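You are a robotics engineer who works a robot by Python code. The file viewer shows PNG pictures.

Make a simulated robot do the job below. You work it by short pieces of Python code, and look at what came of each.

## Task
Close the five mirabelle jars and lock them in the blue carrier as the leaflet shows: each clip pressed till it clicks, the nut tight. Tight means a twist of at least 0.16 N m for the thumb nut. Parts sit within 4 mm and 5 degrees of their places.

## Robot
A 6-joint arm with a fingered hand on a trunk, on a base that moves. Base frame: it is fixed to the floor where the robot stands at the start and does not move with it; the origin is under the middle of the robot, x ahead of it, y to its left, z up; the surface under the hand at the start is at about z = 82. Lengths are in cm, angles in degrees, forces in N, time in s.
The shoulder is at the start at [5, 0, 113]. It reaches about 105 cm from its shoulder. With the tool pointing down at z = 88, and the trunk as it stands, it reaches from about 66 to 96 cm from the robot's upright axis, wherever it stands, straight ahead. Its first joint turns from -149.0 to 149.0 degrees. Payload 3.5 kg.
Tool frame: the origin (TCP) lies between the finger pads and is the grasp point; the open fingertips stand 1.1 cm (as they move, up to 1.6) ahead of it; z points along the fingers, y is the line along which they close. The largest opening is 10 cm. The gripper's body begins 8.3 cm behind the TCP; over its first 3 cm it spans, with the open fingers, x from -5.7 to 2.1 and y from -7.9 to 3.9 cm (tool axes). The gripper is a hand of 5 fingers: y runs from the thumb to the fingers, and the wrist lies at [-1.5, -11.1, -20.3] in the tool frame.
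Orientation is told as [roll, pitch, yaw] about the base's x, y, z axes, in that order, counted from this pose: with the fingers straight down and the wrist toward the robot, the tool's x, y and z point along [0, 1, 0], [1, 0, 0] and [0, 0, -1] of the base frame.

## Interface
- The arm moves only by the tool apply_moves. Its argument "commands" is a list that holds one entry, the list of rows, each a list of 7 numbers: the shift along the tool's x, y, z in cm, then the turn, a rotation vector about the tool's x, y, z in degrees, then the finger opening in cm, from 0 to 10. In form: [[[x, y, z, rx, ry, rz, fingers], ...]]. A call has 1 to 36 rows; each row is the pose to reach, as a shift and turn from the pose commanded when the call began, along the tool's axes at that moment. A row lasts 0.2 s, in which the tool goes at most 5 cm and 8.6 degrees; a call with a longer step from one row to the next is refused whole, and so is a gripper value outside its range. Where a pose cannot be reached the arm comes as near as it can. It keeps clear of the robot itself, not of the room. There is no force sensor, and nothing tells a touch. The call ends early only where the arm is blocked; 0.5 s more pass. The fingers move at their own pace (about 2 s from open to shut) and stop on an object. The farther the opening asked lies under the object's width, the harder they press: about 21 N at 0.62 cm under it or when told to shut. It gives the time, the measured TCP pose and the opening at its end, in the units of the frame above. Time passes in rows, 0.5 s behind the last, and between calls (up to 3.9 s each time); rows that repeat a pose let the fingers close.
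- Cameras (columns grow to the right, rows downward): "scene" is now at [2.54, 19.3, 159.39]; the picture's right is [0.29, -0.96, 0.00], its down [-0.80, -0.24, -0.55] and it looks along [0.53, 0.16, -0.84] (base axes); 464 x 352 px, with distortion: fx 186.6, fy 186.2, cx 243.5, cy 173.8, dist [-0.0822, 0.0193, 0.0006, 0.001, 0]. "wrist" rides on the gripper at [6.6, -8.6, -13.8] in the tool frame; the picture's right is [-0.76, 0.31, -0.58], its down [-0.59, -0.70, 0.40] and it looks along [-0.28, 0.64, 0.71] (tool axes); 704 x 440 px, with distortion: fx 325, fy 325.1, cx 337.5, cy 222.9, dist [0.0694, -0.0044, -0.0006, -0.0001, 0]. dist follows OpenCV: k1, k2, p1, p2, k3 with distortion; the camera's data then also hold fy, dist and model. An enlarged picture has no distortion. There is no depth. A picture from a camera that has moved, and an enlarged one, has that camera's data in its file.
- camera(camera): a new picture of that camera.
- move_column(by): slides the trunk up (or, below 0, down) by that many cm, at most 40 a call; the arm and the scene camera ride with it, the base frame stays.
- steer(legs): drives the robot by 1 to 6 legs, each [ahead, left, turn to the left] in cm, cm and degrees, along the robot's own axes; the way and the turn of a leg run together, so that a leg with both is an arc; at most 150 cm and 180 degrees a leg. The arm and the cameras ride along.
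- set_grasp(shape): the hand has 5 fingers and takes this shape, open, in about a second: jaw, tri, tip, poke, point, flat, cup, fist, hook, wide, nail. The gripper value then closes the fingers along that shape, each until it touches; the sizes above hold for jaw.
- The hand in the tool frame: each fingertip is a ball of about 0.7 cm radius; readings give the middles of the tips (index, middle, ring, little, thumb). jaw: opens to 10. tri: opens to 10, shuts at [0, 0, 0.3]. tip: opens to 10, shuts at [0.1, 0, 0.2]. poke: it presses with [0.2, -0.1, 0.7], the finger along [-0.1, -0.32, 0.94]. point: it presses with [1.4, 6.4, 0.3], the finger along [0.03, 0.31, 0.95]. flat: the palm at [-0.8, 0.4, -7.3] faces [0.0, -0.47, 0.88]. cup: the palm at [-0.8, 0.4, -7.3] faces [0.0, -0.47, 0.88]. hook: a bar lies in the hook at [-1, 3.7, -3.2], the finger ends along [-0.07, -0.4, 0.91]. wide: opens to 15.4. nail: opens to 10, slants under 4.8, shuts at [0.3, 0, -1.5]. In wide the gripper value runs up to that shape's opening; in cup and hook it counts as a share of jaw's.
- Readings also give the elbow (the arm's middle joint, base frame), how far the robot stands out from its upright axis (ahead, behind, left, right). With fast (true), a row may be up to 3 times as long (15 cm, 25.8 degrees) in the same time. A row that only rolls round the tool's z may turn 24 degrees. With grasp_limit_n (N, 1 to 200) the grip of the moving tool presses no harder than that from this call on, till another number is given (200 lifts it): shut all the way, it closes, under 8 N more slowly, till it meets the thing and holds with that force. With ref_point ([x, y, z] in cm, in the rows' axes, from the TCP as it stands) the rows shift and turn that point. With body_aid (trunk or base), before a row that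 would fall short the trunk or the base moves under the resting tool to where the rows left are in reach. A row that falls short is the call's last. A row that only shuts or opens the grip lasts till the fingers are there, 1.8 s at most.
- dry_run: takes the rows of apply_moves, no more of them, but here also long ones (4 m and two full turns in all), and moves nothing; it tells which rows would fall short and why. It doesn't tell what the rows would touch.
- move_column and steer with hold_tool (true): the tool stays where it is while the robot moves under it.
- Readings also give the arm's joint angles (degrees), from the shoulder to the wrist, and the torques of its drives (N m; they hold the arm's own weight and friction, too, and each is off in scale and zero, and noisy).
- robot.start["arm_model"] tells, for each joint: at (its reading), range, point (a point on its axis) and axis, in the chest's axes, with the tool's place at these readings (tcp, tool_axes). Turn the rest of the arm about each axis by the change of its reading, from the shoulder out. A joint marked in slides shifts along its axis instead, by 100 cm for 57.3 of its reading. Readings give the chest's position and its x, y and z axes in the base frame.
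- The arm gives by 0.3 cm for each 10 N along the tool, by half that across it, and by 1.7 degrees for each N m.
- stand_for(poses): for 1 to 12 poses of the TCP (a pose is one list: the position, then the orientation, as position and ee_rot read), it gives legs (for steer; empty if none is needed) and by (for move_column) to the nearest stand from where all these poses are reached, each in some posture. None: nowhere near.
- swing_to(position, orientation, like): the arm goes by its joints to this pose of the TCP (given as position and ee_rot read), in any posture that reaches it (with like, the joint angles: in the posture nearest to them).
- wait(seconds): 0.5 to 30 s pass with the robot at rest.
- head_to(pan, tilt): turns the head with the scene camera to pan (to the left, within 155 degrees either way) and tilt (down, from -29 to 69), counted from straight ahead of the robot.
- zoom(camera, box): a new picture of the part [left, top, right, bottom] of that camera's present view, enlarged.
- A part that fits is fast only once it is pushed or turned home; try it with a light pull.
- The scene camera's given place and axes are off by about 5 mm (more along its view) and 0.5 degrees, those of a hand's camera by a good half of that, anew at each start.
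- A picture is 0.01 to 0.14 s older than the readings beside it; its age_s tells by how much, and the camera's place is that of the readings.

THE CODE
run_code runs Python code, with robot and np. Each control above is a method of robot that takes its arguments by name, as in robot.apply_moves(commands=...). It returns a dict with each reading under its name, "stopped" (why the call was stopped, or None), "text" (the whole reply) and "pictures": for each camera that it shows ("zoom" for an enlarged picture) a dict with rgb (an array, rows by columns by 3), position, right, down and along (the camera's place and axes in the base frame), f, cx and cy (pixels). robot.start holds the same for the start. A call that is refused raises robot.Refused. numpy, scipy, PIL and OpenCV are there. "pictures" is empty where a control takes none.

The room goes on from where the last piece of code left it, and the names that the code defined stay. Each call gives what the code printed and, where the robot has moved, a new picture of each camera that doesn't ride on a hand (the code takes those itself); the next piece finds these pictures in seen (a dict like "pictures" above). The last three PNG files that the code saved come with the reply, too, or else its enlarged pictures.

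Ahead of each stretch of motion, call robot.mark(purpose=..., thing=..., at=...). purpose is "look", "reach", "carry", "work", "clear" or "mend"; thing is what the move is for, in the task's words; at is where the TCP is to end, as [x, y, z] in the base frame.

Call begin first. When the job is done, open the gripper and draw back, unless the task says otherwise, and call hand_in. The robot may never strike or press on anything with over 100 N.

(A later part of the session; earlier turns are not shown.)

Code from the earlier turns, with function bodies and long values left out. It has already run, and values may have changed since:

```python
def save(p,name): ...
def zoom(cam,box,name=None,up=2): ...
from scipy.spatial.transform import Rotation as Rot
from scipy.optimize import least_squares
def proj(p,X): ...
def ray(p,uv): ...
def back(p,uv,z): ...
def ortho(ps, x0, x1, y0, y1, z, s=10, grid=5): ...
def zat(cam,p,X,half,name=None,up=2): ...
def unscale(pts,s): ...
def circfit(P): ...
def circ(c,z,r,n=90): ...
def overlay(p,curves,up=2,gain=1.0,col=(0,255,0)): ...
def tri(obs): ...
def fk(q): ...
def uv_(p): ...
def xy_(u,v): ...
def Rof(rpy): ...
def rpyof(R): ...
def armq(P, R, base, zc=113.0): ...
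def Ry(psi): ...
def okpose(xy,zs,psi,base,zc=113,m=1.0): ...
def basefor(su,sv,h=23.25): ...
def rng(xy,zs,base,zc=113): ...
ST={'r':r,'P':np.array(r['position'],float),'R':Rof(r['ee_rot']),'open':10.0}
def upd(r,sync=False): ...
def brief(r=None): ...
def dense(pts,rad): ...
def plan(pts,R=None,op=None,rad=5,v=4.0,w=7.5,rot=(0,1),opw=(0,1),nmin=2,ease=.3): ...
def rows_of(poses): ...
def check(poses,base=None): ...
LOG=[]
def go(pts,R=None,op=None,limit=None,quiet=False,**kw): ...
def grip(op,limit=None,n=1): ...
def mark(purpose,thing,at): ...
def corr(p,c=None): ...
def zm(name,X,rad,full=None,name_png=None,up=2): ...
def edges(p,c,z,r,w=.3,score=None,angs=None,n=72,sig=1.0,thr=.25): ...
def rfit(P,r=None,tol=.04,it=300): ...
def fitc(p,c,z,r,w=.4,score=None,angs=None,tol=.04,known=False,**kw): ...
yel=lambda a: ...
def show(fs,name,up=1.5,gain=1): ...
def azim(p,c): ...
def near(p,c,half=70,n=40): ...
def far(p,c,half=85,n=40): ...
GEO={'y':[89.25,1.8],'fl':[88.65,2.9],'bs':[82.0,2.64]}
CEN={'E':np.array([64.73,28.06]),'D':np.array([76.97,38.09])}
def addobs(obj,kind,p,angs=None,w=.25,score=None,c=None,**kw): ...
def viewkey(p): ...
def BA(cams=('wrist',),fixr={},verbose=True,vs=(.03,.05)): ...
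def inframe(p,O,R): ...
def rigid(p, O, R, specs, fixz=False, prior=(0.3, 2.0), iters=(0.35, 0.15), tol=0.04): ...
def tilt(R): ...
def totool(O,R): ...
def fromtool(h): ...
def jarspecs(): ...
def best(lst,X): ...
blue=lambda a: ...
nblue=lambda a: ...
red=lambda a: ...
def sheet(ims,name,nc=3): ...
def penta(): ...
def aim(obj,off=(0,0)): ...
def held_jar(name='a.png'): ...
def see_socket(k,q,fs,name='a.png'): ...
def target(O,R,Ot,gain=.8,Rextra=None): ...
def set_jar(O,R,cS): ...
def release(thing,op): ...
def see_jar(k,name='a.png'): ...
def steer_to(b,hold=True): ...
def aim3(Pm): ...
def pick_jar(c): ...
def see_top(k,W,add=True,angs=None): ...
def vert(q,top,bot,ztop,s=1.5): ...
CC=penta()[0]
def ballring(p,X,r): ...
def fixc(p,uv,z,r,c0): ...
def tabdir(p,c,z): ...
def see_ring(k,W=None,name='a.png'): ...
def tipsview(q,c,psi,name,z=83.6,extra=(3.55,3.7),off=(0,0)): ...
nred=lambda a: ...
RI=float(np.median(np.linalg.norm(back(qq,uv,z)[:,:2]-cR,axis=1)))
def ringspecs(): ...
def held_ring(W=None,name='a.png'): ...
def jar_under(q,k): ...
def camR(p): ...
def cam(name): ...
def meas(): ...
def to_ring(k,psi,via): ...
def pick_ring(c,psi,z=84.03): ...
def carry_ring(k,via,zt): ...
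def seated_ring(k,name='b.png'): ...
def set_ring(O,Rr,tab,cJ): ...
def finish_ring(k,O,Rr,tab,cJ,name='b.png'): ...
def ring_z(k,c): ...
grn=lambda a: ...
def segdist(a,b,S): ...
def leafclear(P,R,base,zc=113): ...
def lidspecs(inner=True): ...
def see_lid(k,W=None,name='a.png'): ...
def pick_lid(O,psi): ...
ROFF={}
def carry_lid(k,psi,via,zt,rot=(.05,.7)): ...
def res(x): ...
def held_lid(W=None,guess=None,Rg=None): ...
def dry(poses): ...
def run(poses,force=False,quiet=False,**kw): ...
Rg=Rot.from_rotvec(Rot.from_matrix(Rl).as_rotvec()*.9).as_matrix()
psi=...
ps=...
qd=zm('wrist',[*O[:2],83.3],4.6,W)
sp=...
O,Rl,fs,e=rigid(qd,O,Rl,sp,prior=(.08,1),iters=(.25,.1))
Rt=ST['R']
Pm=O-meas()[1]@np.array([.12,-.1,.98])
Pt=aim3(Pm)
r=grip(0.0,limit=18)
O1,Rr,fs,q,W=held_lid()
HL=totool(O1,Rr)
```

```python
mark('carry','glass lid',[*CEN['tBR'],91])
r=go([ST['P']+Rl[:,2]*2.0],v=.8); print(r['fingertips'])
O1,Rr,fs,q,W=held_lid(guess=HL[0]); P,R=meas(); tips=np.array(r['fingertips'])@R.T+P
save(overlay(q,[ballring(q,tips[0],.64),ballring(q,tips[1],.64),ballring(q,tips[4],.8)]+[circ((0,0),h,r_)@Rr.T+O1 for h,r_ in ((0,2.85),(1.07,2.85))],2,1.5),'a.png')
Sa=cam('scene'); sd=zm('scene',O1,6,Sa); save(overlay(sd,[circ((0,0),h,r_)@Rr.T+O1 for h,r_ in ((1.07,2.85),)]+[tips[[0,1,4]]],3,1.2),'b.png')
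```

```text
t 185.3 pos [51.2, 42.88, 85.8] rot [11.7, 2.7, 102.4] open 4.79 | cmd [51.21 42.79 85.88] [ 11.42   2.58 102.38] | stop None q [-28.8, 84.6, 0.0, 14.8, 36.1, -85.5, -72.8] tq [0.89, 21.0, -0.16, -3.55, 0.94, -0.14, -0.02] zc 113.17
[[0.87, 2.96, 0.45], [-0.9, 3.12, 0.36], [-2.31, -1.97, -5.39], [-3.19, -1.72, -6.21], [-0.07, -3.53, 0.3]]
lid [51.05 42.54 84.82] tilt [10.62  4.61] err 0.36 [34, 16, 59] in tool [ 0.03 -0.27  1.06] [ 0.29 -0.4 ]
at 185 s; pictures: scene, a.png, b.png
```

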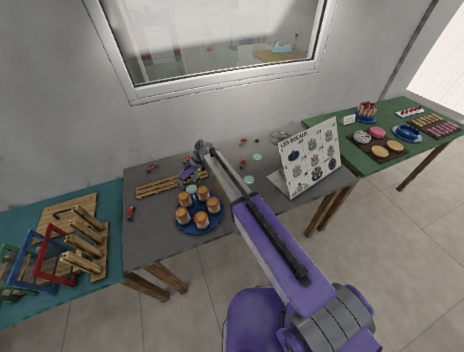

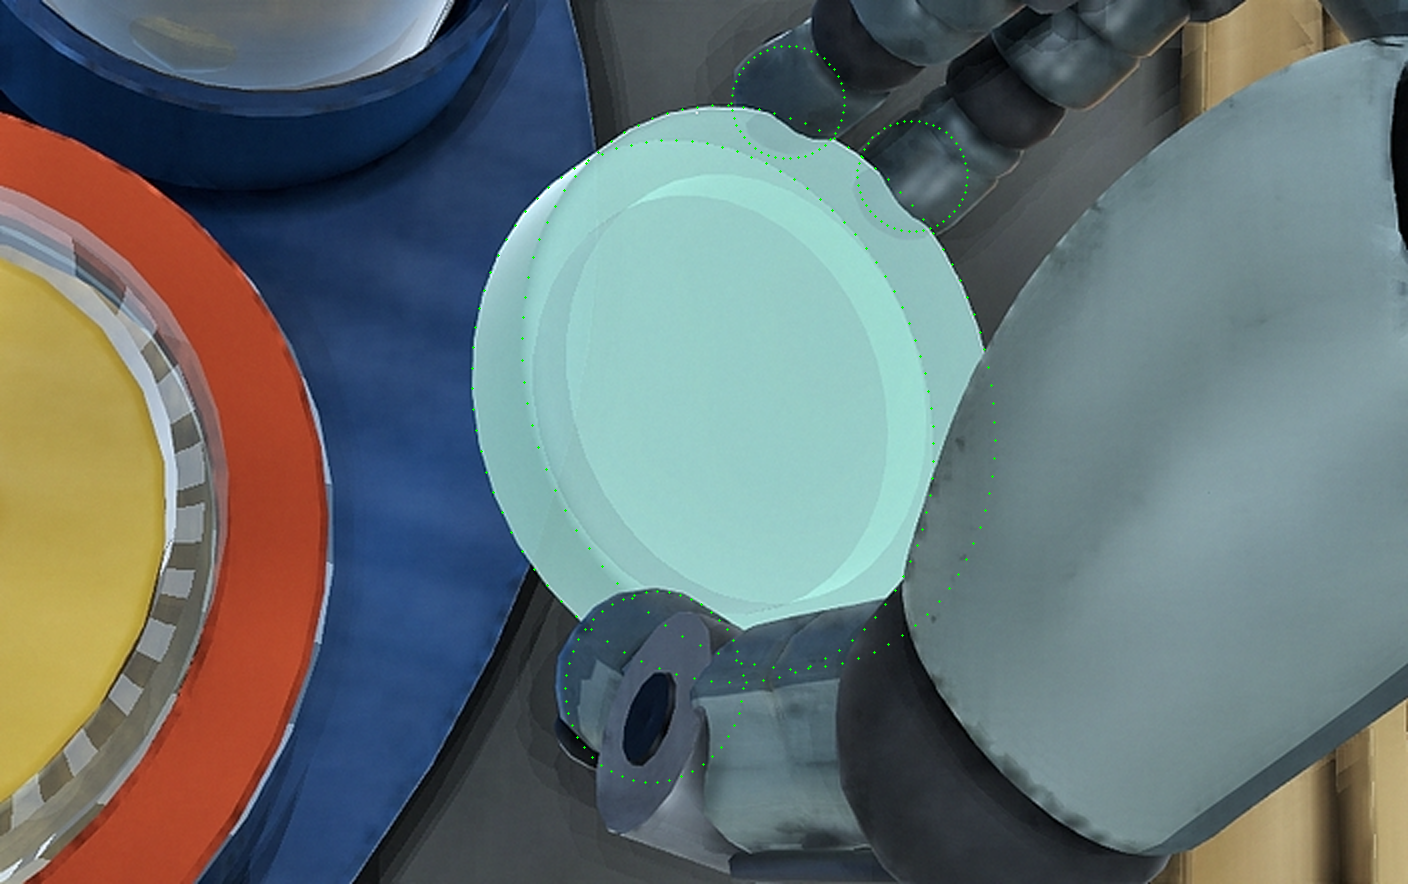

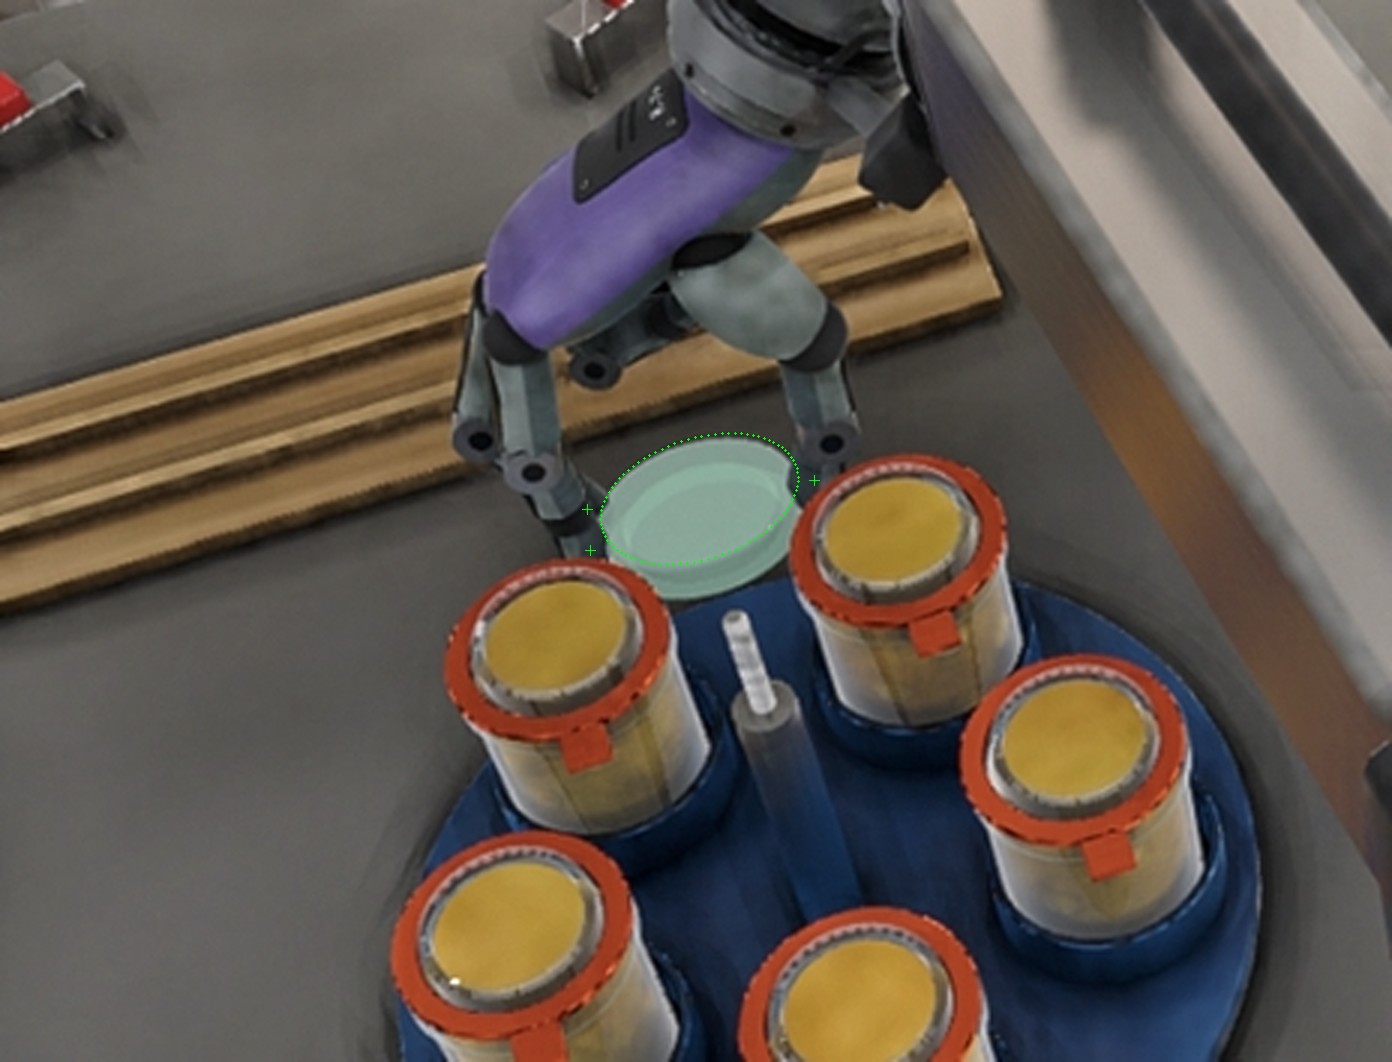

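```python
HL=totool(O1,Rr)
Rt=Ry(62); Pm=np.r_[CEN['tBR'],92.6]-Rt@HL[0]; Pt=aim3(Pm); P0=ST['P'].copy()
mark('carry','glass lid',Pt-[0,0,2.6])
ps=plan([P0+[.8,.3,8.7],[Pt[0],Pt[1],94.6],Pt],Rt,rad=[3,1],rot=(0,.55),v=2.5); r=run(ps); print(r['fingertips'])
O,Rr,fs,q,W=held_lid(guess=HL[0]); show(fs,'a.png',2,1.2)
Sa=cam('scene'); sd=zm('scene',O,5,Sa,'b.png',2.5)
```

```text
t 187.7 pos [46.68, 35.92, 93.67] rot [-0.1, 0.3, 84.9] open 4.74 | cmd [46.66 35.77 93.7 ] [ 0.   0.  85.1] | stop None q [-26.2, 91.1, 0.0, 6.2, 32.5, -72.8, -63.6] tq [0.42, 16.8, 0.22, 0.29, 0.71, 0.28, -0.05] zc 113.17
[[0.87, 2.96, 0.45], [-0.78, 3.09, 0.32], [-2.32, -1.99, -5.56], [-3.14, -1.73, -6.2], [-0.07, -3.53, 0.3]]
lid [46.57 35.53 92.48] tilt [-0.38 -0.06] err 0.37 [30, 17, 58] in tool [ 0.04 -0.32  1.11] [ 0.37 -0.32]
at 188 s; pictures: scene, a.png, b.png
```

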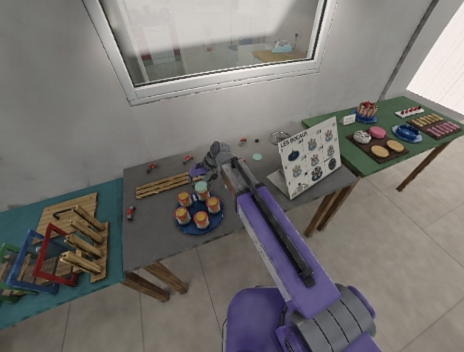

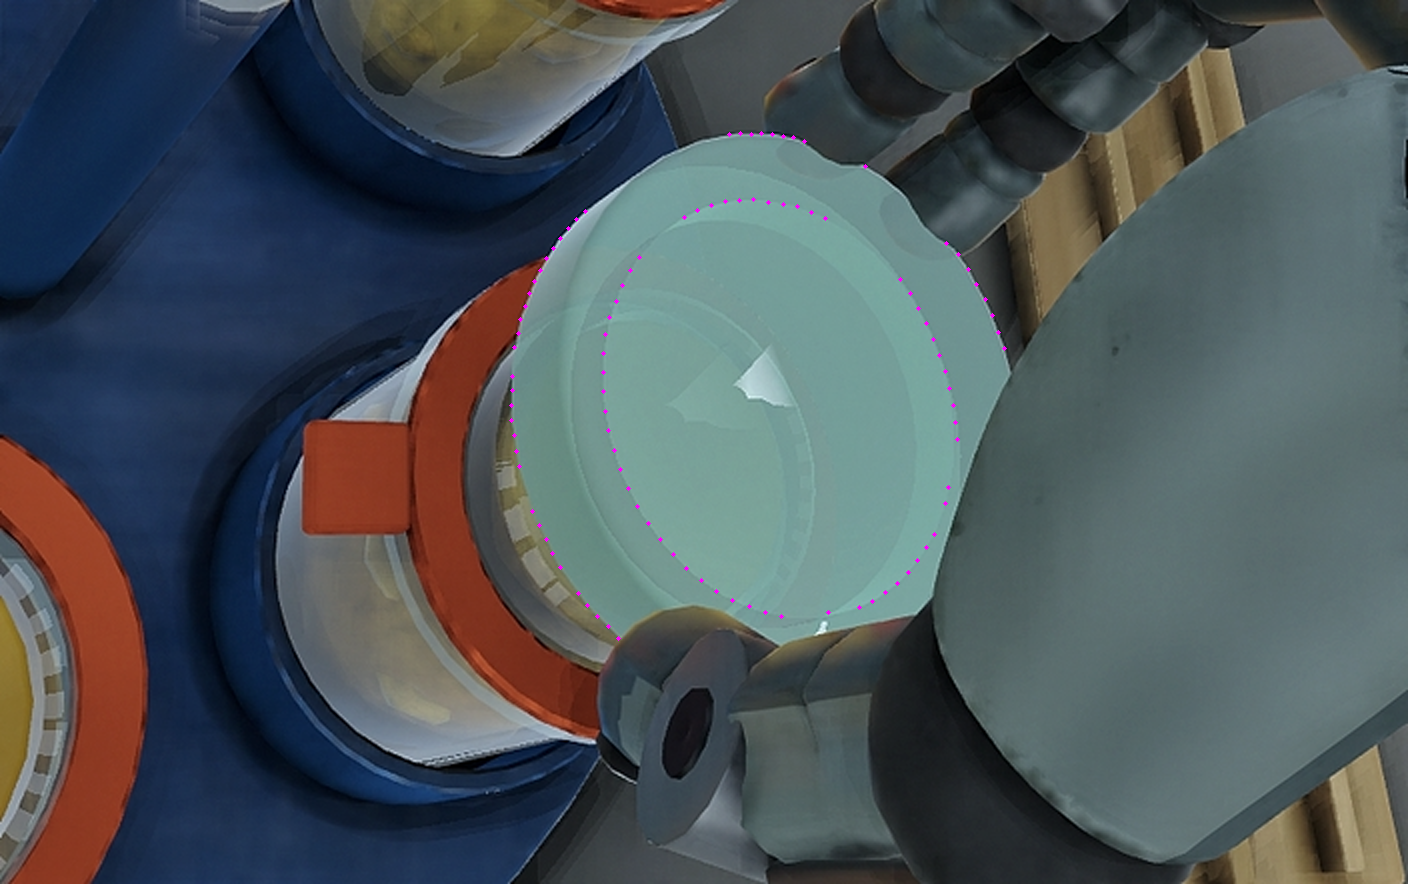

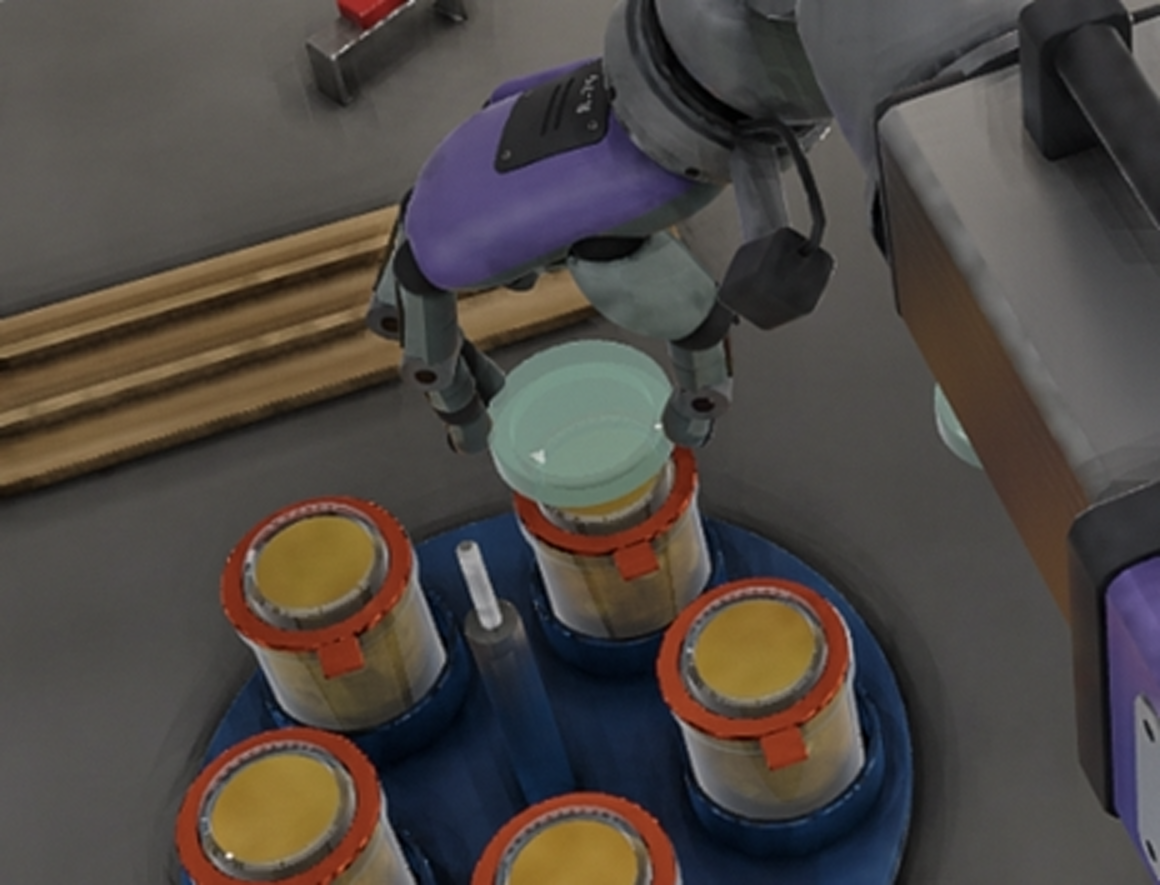

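```python
def ring_under(q,k,z=None):
    z=z or ZRING; c0=CEN['t'+k]+ROFF[k]; az=azim(q,c0)
    c=c0
    for w in (.3,.12):
        u1=edges(q,c,z,RI,w,nred,az+np.linspace(-45,50,40)); u2=edges(q,c,z-.085,2.9,w,red,az+np.linspace(-60,45,50))
        X1=back(q,u1,z)[:,:2]; X2=back(q,u2,z-.085)[:,:2]
        s=least_squares(lambda c:np.r_[np.linalg.norm(X1-c,axis=1)-RI,np.linalg.norm(X2-c,axis=1)-2.9]/.02,c,loss='cauchy'); c=s.x
    print('ring under',c,'-> jar',c-ROFF[k],'was',CEN['t'+k],'inliers',(abs(s.fun)<2).sum(),len(s.fun))
    return c-ROFF[k],[dict(p=q,uv=u1),dict(p=q,uv=u2)]
# ring height on a jar, from the clear view of the front jar
for k in ('L','F'):
    qq=zm('wrist',[*CEN['t'+k],90],3.8,W)
    try:
        fy=fitc(qq,CEN['t'+k],*GEO['y2'],.4,yel,far(qq,CEN['t'+k],100),known=True); cy=fixc(qq,fy['uv'],*GEO['y2'],fy['c'])
        O_,R_,f_,e=rigid(qq,[*cy,89.92],np.eye(3),[(0,2.9,red,lambda q:far(q,(0,0),80)),(0,RI,nred,lambda q:near(q,(0,0),70))],prior=(.2,.2),iters=(.3,.1)); print(k,cy,fy['r'],O_,e,ROFF[k])
    except Exception as ex: print(k,ex)
ZRING=89.93
cJ,f2=ring_under(q,'BR'); show(fs+f2,'a.png',1.6,1.2);
```

```text
L [34.58 43.04] 1.8013334525716183 [34.58 43.12 89.9 ] 0.2757386056650112 [-0.01 -0.01]
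F [32.4  34.15] 1.7832178758581139 [32.37 34.2  89.94] 0.22665625802765682 [-0.04  0.03]
ring under [46.62 35.37] -> jar [46.66 35.39] was [46.61 35.61] inliers 79 79
at 188 s; pictures: a.png
```

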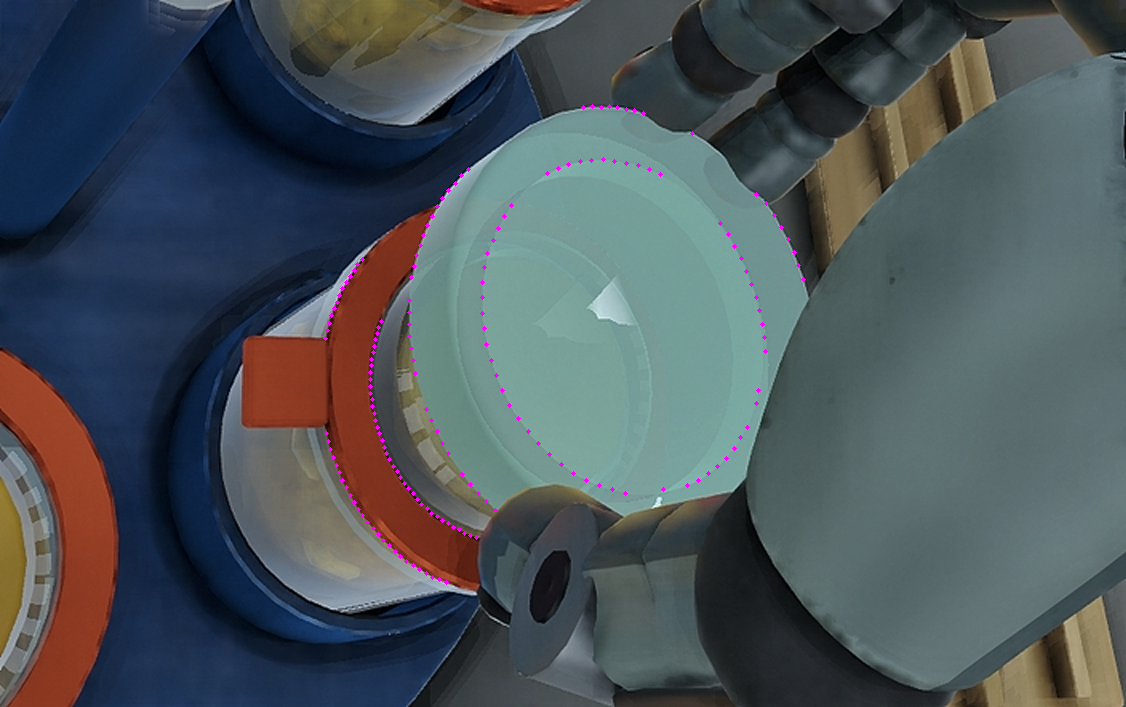

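```python
def set_lid(k,O,Rr,cJ,name='b.png'):
    Pt,Rt=target(O,Rr,[*cJ,89.97]); mark('carry','glass lid',Pt)
    r=go([Pt+[0,0,1.5],Pt],Rt,rad=.2,v=.7,rot=(0,.3))
    O,Rr,fs,q,W=held_lid(guess=HL[0]); c2,f2=ring_under(q,k); save(overlay(q,[],1.5,1.2),name)
    ok=O[2]<90.25 and np.linalg.norm(tilt(Rr))<3 and np.linalg.norm(O[:2]-c2)<.3; print('seated',ok); return ok
ok=set_lid('BR',O,Rr,cJ)
Sa=cam('scene'); sd=zm('scene',[*cJ,90],5,Sa,'c.png',2.5)
```

```text
t 189.0 pos [46.66, 35.71, 91.19] rot [0.5, 0.4, 84.8] open 4.74 | cmd [46.75 35.63 91.19] [ 0.3   0.07 85.1 ] | stop None q [-26.0, 88.8, 0.0, 6.3, 33.1, -71.4, -64.7] tq [-0.33, 15.72, -0.14, -1.11, 0.59, 0.21, -0.05] zc 113.17
lid [46.67 35.36 90.29] tilt [0.01 0.08] err 0.38 [34, 17, 60] in tool [-0.01 -0.3   1.03] [ 0.54 -0.31]
ring under [46.7  35.44] -> jar [46.74 35.46] was [46.61 35.61] inliers 62 70
seated False
at 189 s; pictures: scene, b.png, c.png
```

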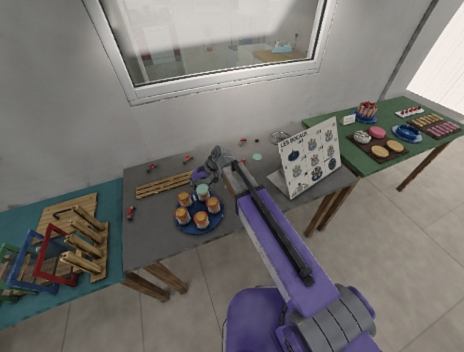

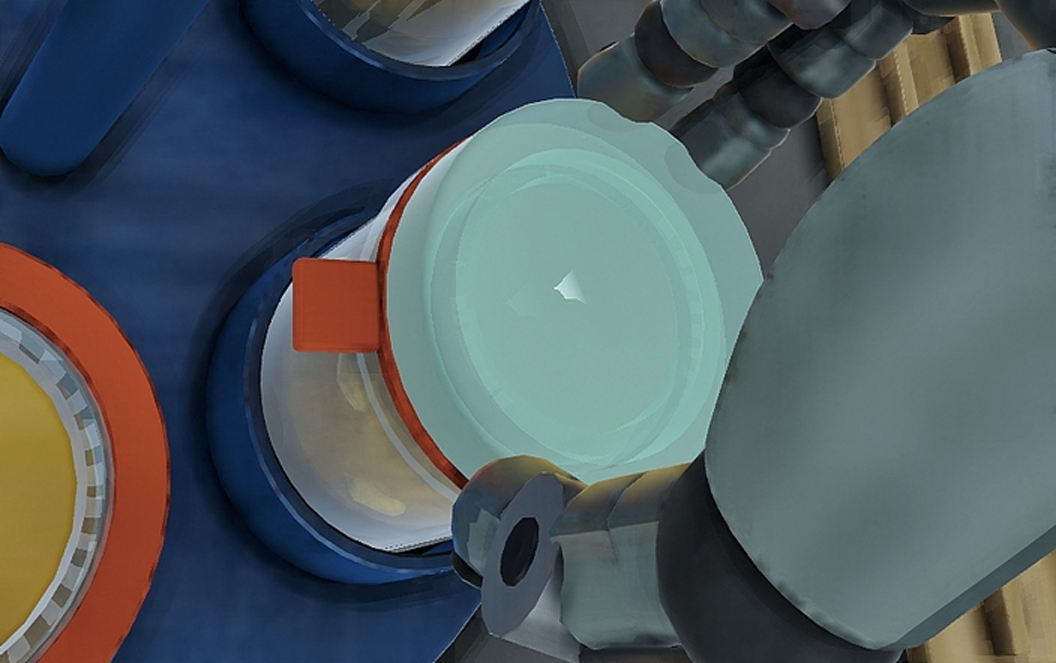

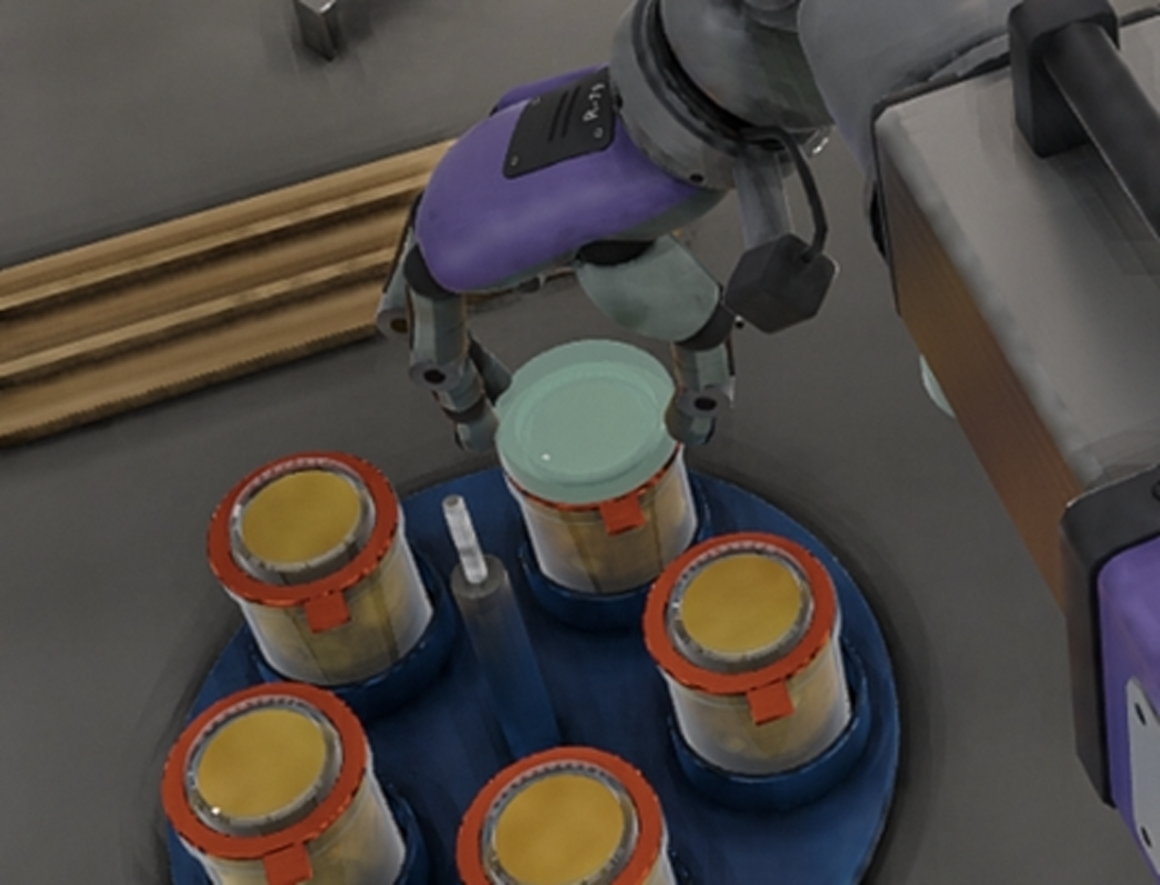

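```python
go([ST['P']+[0,0,-.18]],v=.2,nmin=1)
release('glass lid',6.6)
def to_lid(k,psi,up=5,via=[],rot=(.2,.85)):
    mark('reach','glass lid',[*CEN[k],83.35]); P0=ST['P'].copy()
    ps=plan([P0+[0,0,up]]+via+[[*CEN[k],93],[*CEN[k],86.0]],Ry(psi),7.1,rad=[3]+[6]*len(via)+[4],rot=rot,opw=(.3,.6))
    print(check(ps),'leaflet',np.min([leafclear(p[0],p[1],ST['r']['robot x, y, heading']) for p in ps],0)); run(ps)
    return see_lid(k)
O=to_lid('l2',8)
Sa=cam('scene'); zm('scene',[*CC,89],12,Sa,'b.png',2);
```

```text
t 189.4 pos [46.68, 35.72, 91.16] rot [0.5, 0.4, 84.9] open 4.74 | cmd [46.75 35.63 91.01] [ 0.3   0.07 85.1 ] | stop None q [-26.0, 88.7, 0.0, 6.3, 33.1, -71.4, -64.8] tq [0.29, 13.39, 0.39, -0.69, 0.27, 0.26, -0.2] zc 113.06
t 191.0 pos [46.71, 35.77, 91.18] rot [0.5, 0.4, 84.9] open 6.81 | cmd [46.75 35.63 91.01] [ 0.3   0.07 85.1 ] | stop None q [-25.9, 88.6, 0.0, 6.3, 33.1, -71.3, -64.9] tq [0.17, 16.36, -0.3, -1.23, 0.73, 0.33, -0.13] zc 113.05
(np.True_, array([ 55.45, -74.96,  10.06, -65.22]), array([ 59.2 , -47.17,  33.22, -16.83])) leaflet [19.09 19.03]
t 194.4 pos [55.47, 23.13, 86.04] rot [0.1, 0.0, 31.2] open 7.16 | cmd [55.6  23.14 86.  ] [ 0.   0.  31.1] | stop None q [-18.4, 83.2, 0.0, 4.3, 10.6, -47.2, -17.5] tq [-0.77, 15.5, 0.03, -3.79, 0.16, 0.93, -0.14] zc 113.05
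lid [55.43 23.2  82.32] [-0.09  0.  ] 0.26 [38, 40, 70]
at 194 s; pictures: scene, a.png, b.png
```

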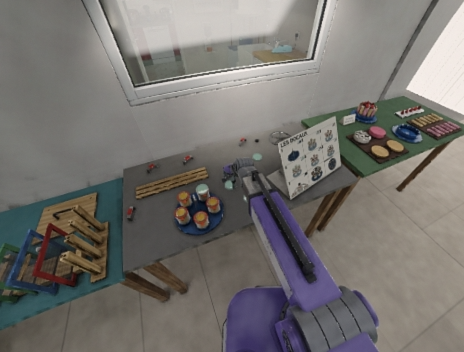

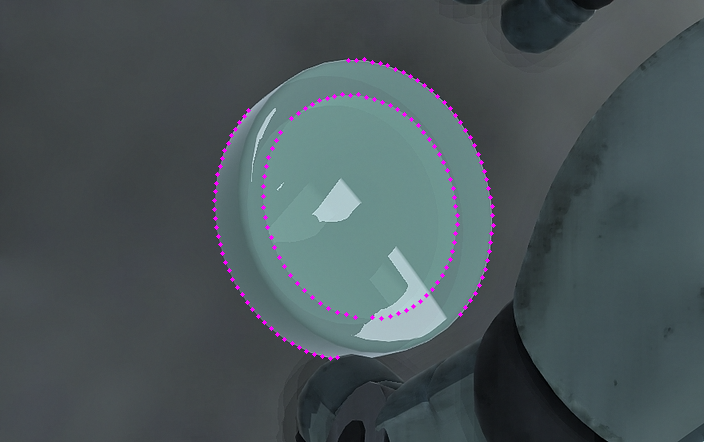

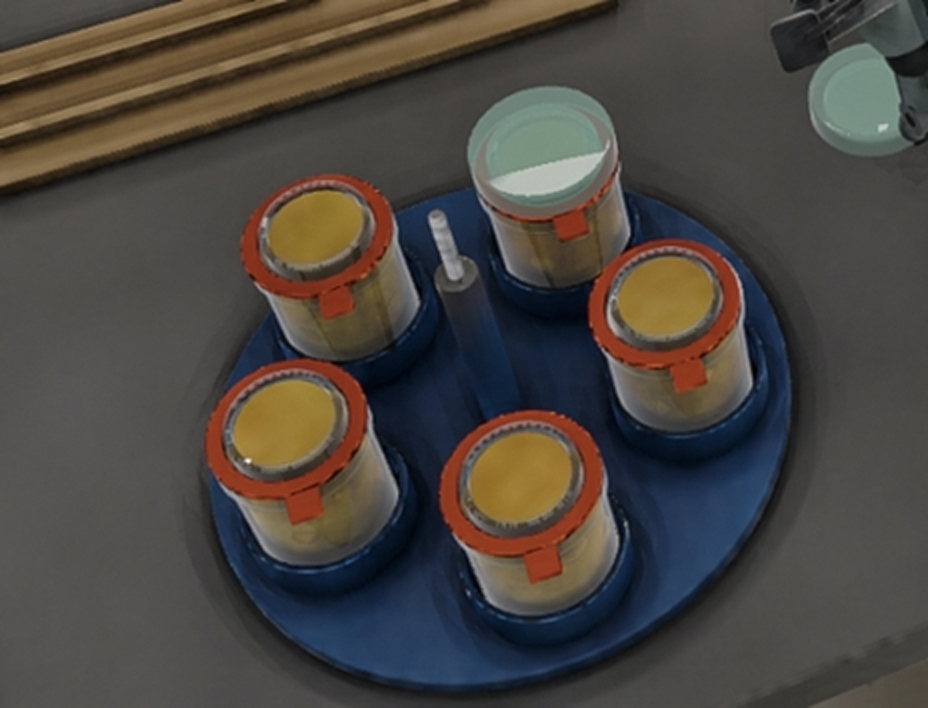

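```python
def pick_lid(O,psi):
    global HL
    Rt=Ry(psi); Pm=np.r_[O[:2]-(Rt@np.array([.08,-.15,0]))[:2],O[2]+.98]; Pt=aim3(Pm); mark('reach','glass lid',Pt)
    ps=plan([Pt+[0,0,1.5],Pt],Rt,v=1.1,rad=.5,rot=(0,.5)); ps+=[(ps[-1][0],ps[-1][1],ps[-1][2]),(ps[-1][0],ps[-1][1],0.0)]
    r=run(ps,grasp_limit_n=18); print(r['fingertips']); assert 4.4<r['opening']<5.8
    O,Rr,fs,q,W=held_lid(); show(fs,'c.png',1.2); HL=totool(O,Rr); return HL
pick_lid(O,8)
```

```text
t 196.8 pos [55.86, 23.28, 83.21] rot [0.0, 0.0, 31.3] open 5.12 | cmd [55.86 23.17 83.22] [ 0.   0.  31.1] | stop None q [-18.4, 80.4, 0.0, 4.7, 11.1, -44.5, -18.2] tq [0.27, 15.84, -0.1, -5.2, 0.26, 0.89, -0.11] zc 113.05
[[0.85, 3.14, 0.37], [-0.84, 3.16, 0.4], [-2.35, -1.72, -4.3], [-3.29, -1.53, -5.02], [-0.02, -3.55, 0.3]]
lid [55.6  23.   82.26] tilt [-0.05  0.16] err 0.38 [33, 20, 61] in tool [-0.04 -0.33  0.97] [0.19 0.05]
at 197 s; pictures: scene, c.png
```

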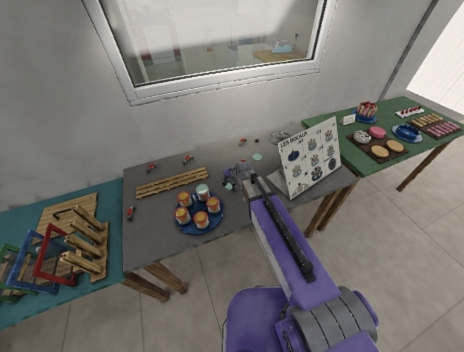

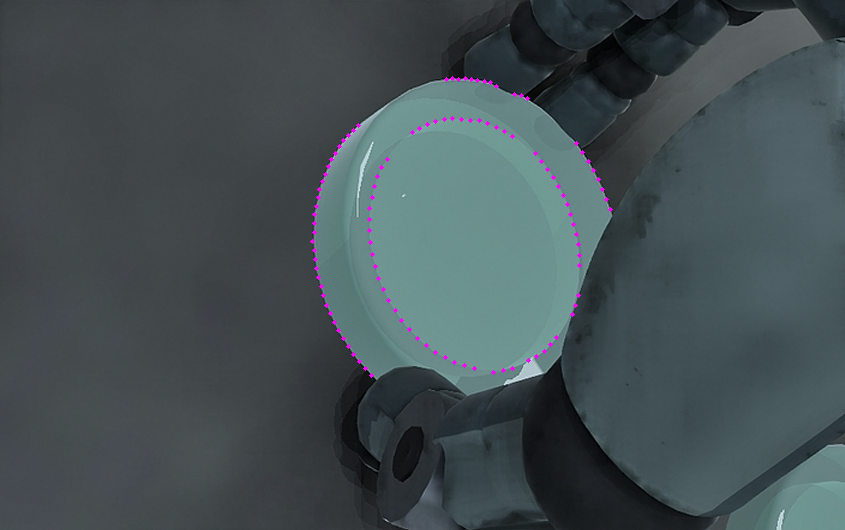

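```python
def carry_lid(k,psi,via,zt,rot=(.1,.8),v=3.2):
    Rt=Ry(psi); Pm=np.r_[CEN['t'+k],92.5]-Rt@HL[0]; Pt=aim3(Pm); P0=ST['P'].copy()
    mark('carry','glass lid',Pt-[0,0,2.6])
    ps=plan([P0+[0,0,zt-P0[2]-1.0]]+via+[[Pt[0],Pt[1],zt],Pt],Rt,rad=[5]+[5]*len(via)+[1.5],rot=rot,v=v)
    print(check(ps),'leaflet',np.min([leafclear(p[0],p[1],ST['r']['robot x, y, heading']) for p in ps],0)); r=run(ps)
    assert r['opening']>4,'lid lost'
    O,Rr,fs,q,W=held_lid(guess=HL[0]); cJ,f2=ring_under(q,k); show(fs+f2,'a.png',1.3,1.2); return O,Rr,cJ
def set_lid(k,O,Rr,cJ,name='b.png'):
    Pt,Rt=target(O,Rr,[*cJ,90.0]); mark('carry','glass lid',Pt)
    r=go([Pt+[0,0,1.5],Pt],Rt,rad=.2,v=.7,rot=(0,.3))
    O,Rr,fs,q,W=held_lid(guess=HL[0]); c2,f2=ring_under(q,k); save(overlay(q,[],1.3,1.2),name)
    ok=O[2]<90.35 and np.linalg.norm(tilt(Rr))<3 and np.linalg.norm(O[:2]-c2)<.3; print('seated',ok); CEN['t'+k]=(CEN['t'+k]+cJ+c2)/3; return ok
O,Rr,cJ=carry_lid('BL',-18,[[49,39,95.5]],95.3)
if np.linalg.norm(O[:2]-cJ)<.6: ok=set_lid('BL',O,Rr,cJ)
```

```text
(np.True_, array([ 55.01, -65.77, -27.14, -18.14]), array([ 57.53, -45.05,  10.94,  49.28])) leaflet [19.21 19.21]
t 200.5 pos [43.42, 44.2, 93.47] rot [-0.1, 0.1, 4.9] open 4.73 | cmd [43.47 44.13 93.46] [0.  0.  5.1] | stop None q [-48.4, 90.9, 0.0, 5.4, -27.1, -64.9, 49.2] tq [-0.42, 17.08, -0.17, -0.37, -0.51, 0.64, -0.11] zc 112.98
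lid [43.18 43.98 92.37] tilt [-0.41  1.11] err 0.37 [28, 16, 53] in tool [-0.14 -0.28  1.04] [ 1.08 -0.44]
ring under [43.07 44.03] -> jar [43.22 44.01] was [43.15 44.1 ] inliers 90 90
t 201.9 pos [43.32, 44.21, 91.19] rot [0.5, 0.5, 4.9] open 4.73 | cmd [43.51 44.14 91.09] [0.92 0.25 5.1 ] | stop None q [-48.1, 88.7, 0.0, 5.4, -26.8, -62.7, 50.4] tq [0.39, 14.57, 0.08, -0.79, -0.39, 0.48, -0.16] zc 112.98
lid [43.14 44.   90.27] tilt [0.5 0.4] err 0.46 [29, 17, 53] in tool [-0.13 -0.29  0.93] [0.96 0.06]
ring under [43.07 43.96] -> jar [43.22 43.94] was [43.15 44.1 ] inliers 74 75
seated True
at 202 s; pictures: scene, a.png, b.png
```

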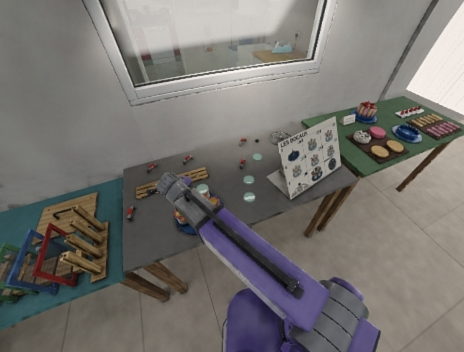

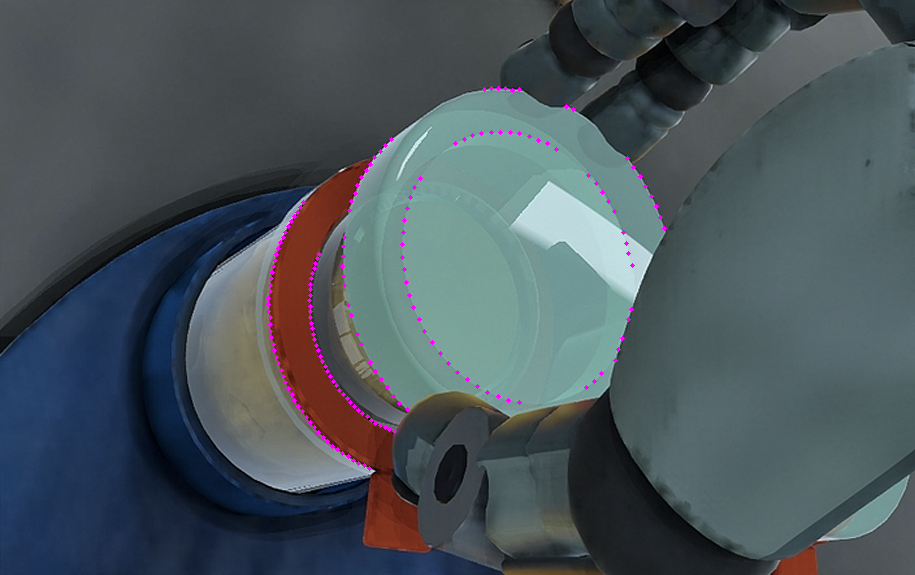

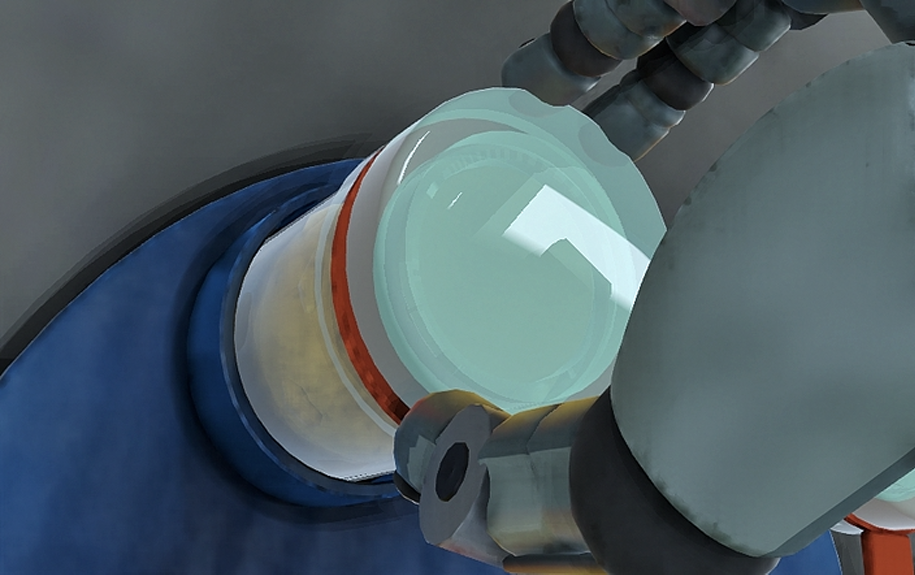

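```python
def release_up(thing,op,dz=.1):
    mark('clear',thing,ST['P']+[0,0,4]); P=ST['P']+[0,0,dz]
    return run([(P,ST['R'],ST['open']),(P,ST['R'],op)])
release_up('glass lid',6.5)
O=to_lid('l4',-30,up=4.5,via=[[50,38,95.5]])
Sa=cam('scene'); zm('scene',[*CC,89],12,Sa,'b.png',2);
pick_lid(O,-30)
```

```text
t 203.6 pos [43.37, 44.2, 91.18] rot [0.5, 0.5, 4.9] open 6.7 | cmd [43.51 44.14 91.19] [0.92 0.25 5.1 ] | stop None q [-48.1, 88.7, 0.0, 5.4, -26.8, -62.8, 50.3] tq [-0.09, 16.3, 0.05, -0.88, -0.45, 0.61, -0.14] zc 112.98
(np.True_, array([ 55.01, -65.2 , -26.58,  27.73]), array([ 57.45, -49.41, -16.27,  49.9 ])) leaflet [16.34 14.75]
t 207.0 pos [58.81, 13.38, 86.04] rot [0.1, 0.1, -6.9] open 7.05 | cmd [59.   13.27 86.  ] [ 0.   0.  -6.9] | stop None q [-15.1, 83.2, 0.0, 4.3, -17.1, -49.5, 29.2] tq [0.0, 15.85, -0.37, -3.51, -0.34, 0.79, -0.14] zc 112.91
lid [59.01 13.35 82.27] [-0.01 -0.06] 0.27 [40, 40, 68]
t 209.5 pos [59.16, 13.31, 83.09] rot [0.0, 0.1, -6.9] open 5.11 | cmd [59.4  13.23 83.2 ] [ 0.   0.  -6.9] | stop None q [-15.0, 80.4, 0.0, 4.8, -17.7, -46.8, 30.1] tq [-0.09, 15.44, -0.46, -5.03, -0.19, 0.76, -0.1] zc 112.91
[[0.95, 3.03, 0.39], [-0.96, 2.98, 0.4], [-2.38, -1.71, -4.2], [-3.18, -1.58, -5.07], [0.11, -3.62, 0.27]]
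lid [58.89 13.33 82.37] tilt [0.03 0.13] err 0.26 [34, 22, 65] in tool [ 0.09 -0.34  0.9 ] [ 0.2  -0.09]
at 209 s; pictures: scene, a.png, b.png, c.png
```

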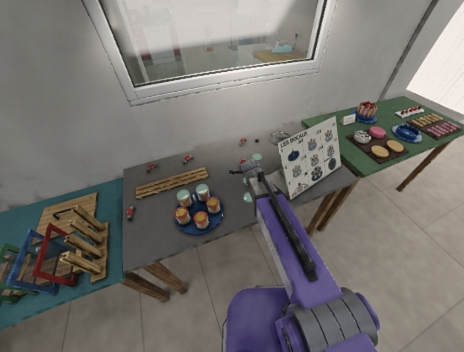

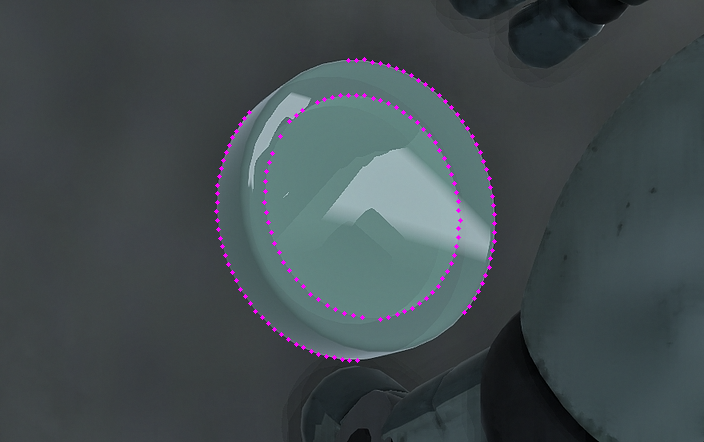

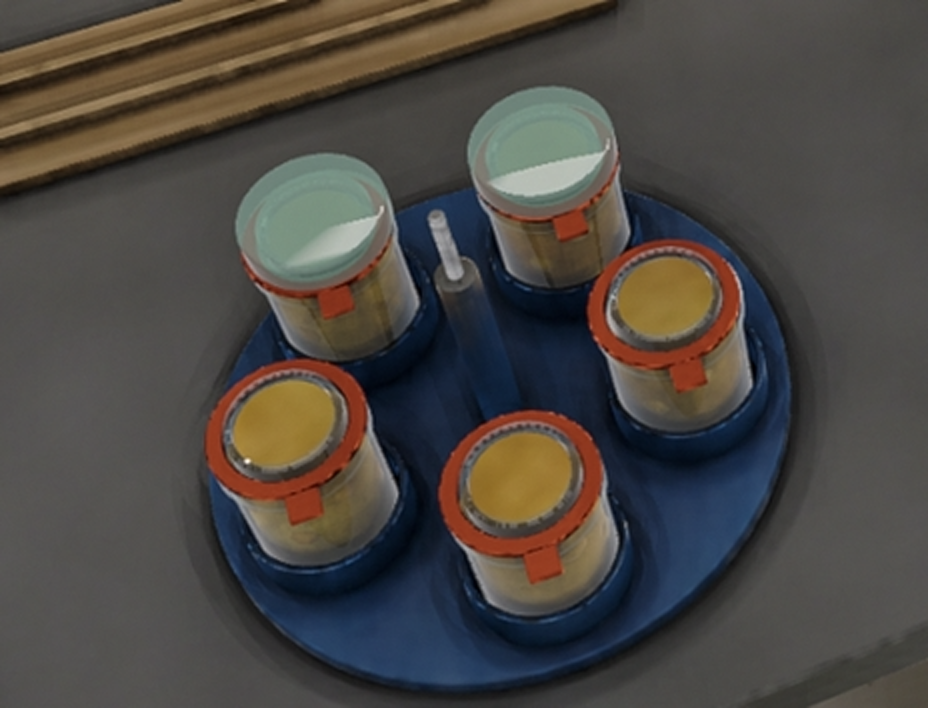

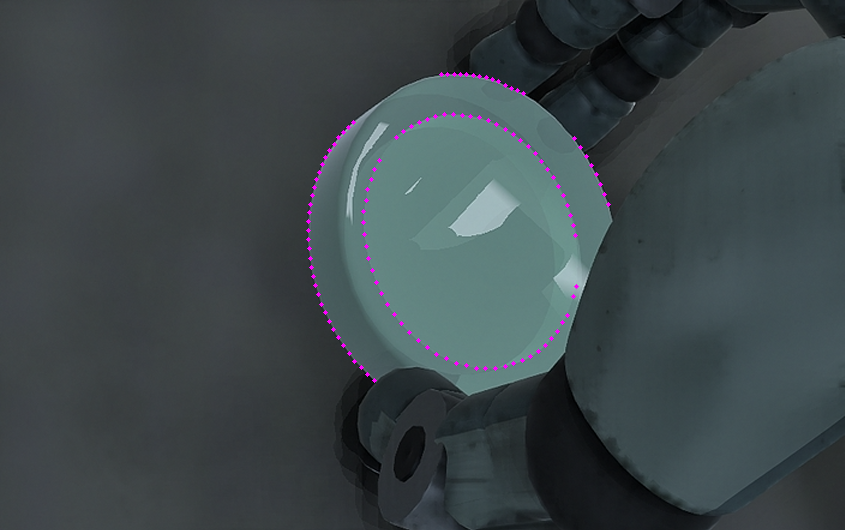

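```python
def set_lid(k,O,Rr,cJ,name='b.png'):
    Pt,Rt=target(O,Rr,[*cJ,90.08]); mark('carry','glass lid',Pt)
    r=go([Pt+[0,0,1.5],Pt],Rt,rad=.2,v=.7,rot=(0,.3))
    O,Rr,fs,q,W=held_lid(guess=HL[0]); c2,f2=ring_under(q,k); save(overlay(q,[],1.3,1.2),name)
    ok=O[2]<90.38 and np.linalg.norm(tilt(Rr))<3 and np.linalg.norm(O[:2]-c2)<.3; print('seated',ok); CEN['t'+k]=(CEN['t'+k]+cJ+c2)/3; return ok
O,Rr,cJ=carry_lid('L',-42,[[44,31.5,99]],99)
if np.linalg.norm(O[:2]-cJ)<.6: ok=set_lid('L',O,Rr,cJ)
```

```text
(np.True_, array([ 51.97, -86.23, -36.16,  27.97]), array([ 56.44, -47.24, -16.42,  78.59])) leaflet [16.07 14.14]
t 214.6 pos [34.98, 43.15, 93.35] rot [-0.3, 0.0, -19.1] open 4.68 | cmd [35.04 43.08 93.33] [  0.    0.  -18.9] | stop None q [-57.5, 90.8, 0.0, 4.1, -36.1, -82.7, 78.6] tq [0.28, 15.29, 0.22, -0.25, -0.75, 0.24, -0.16] zc 112.94
lid [34.77 43.29 92.42] tilt [-0.04  1.19] err 0.41 [33, 17, 62] in tool [ 0.14 -0.28  0.98] [ 0.83 -0.49]
ring under [34.54 43.16] -> jar [34.54 43.17] was [34.56 43.25] inliers 89 89
t 215.9 pos [34.61, 43.09, 91.11] rot [0.7, 0.3, -18.9] open 4.68 | cmd [34.8  42.94 90.98] [  0.89   0.34 -18.9 ] | stop None q [-57.5, 88.6, 0.0, 3.8, -35.9, -80.2, 80.3] tq [0.83, 12.75, -0.37, -0.97, -0.46, 0.18, -0.1] zc 112.95
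lid [34.62 43.11 90.2 ] tilt [-0.04  0.32] err 0.36 [33, 17, 59] in tool [ 0.12 -0.21  0.96] [ 1.   -0.42]
ring under [34.63 43.11] -> jar [34.64 43.12] was [34.56 43.25] inliers 78 81
seated True
at 216 s; pictures: scene, a.png, b.png
```

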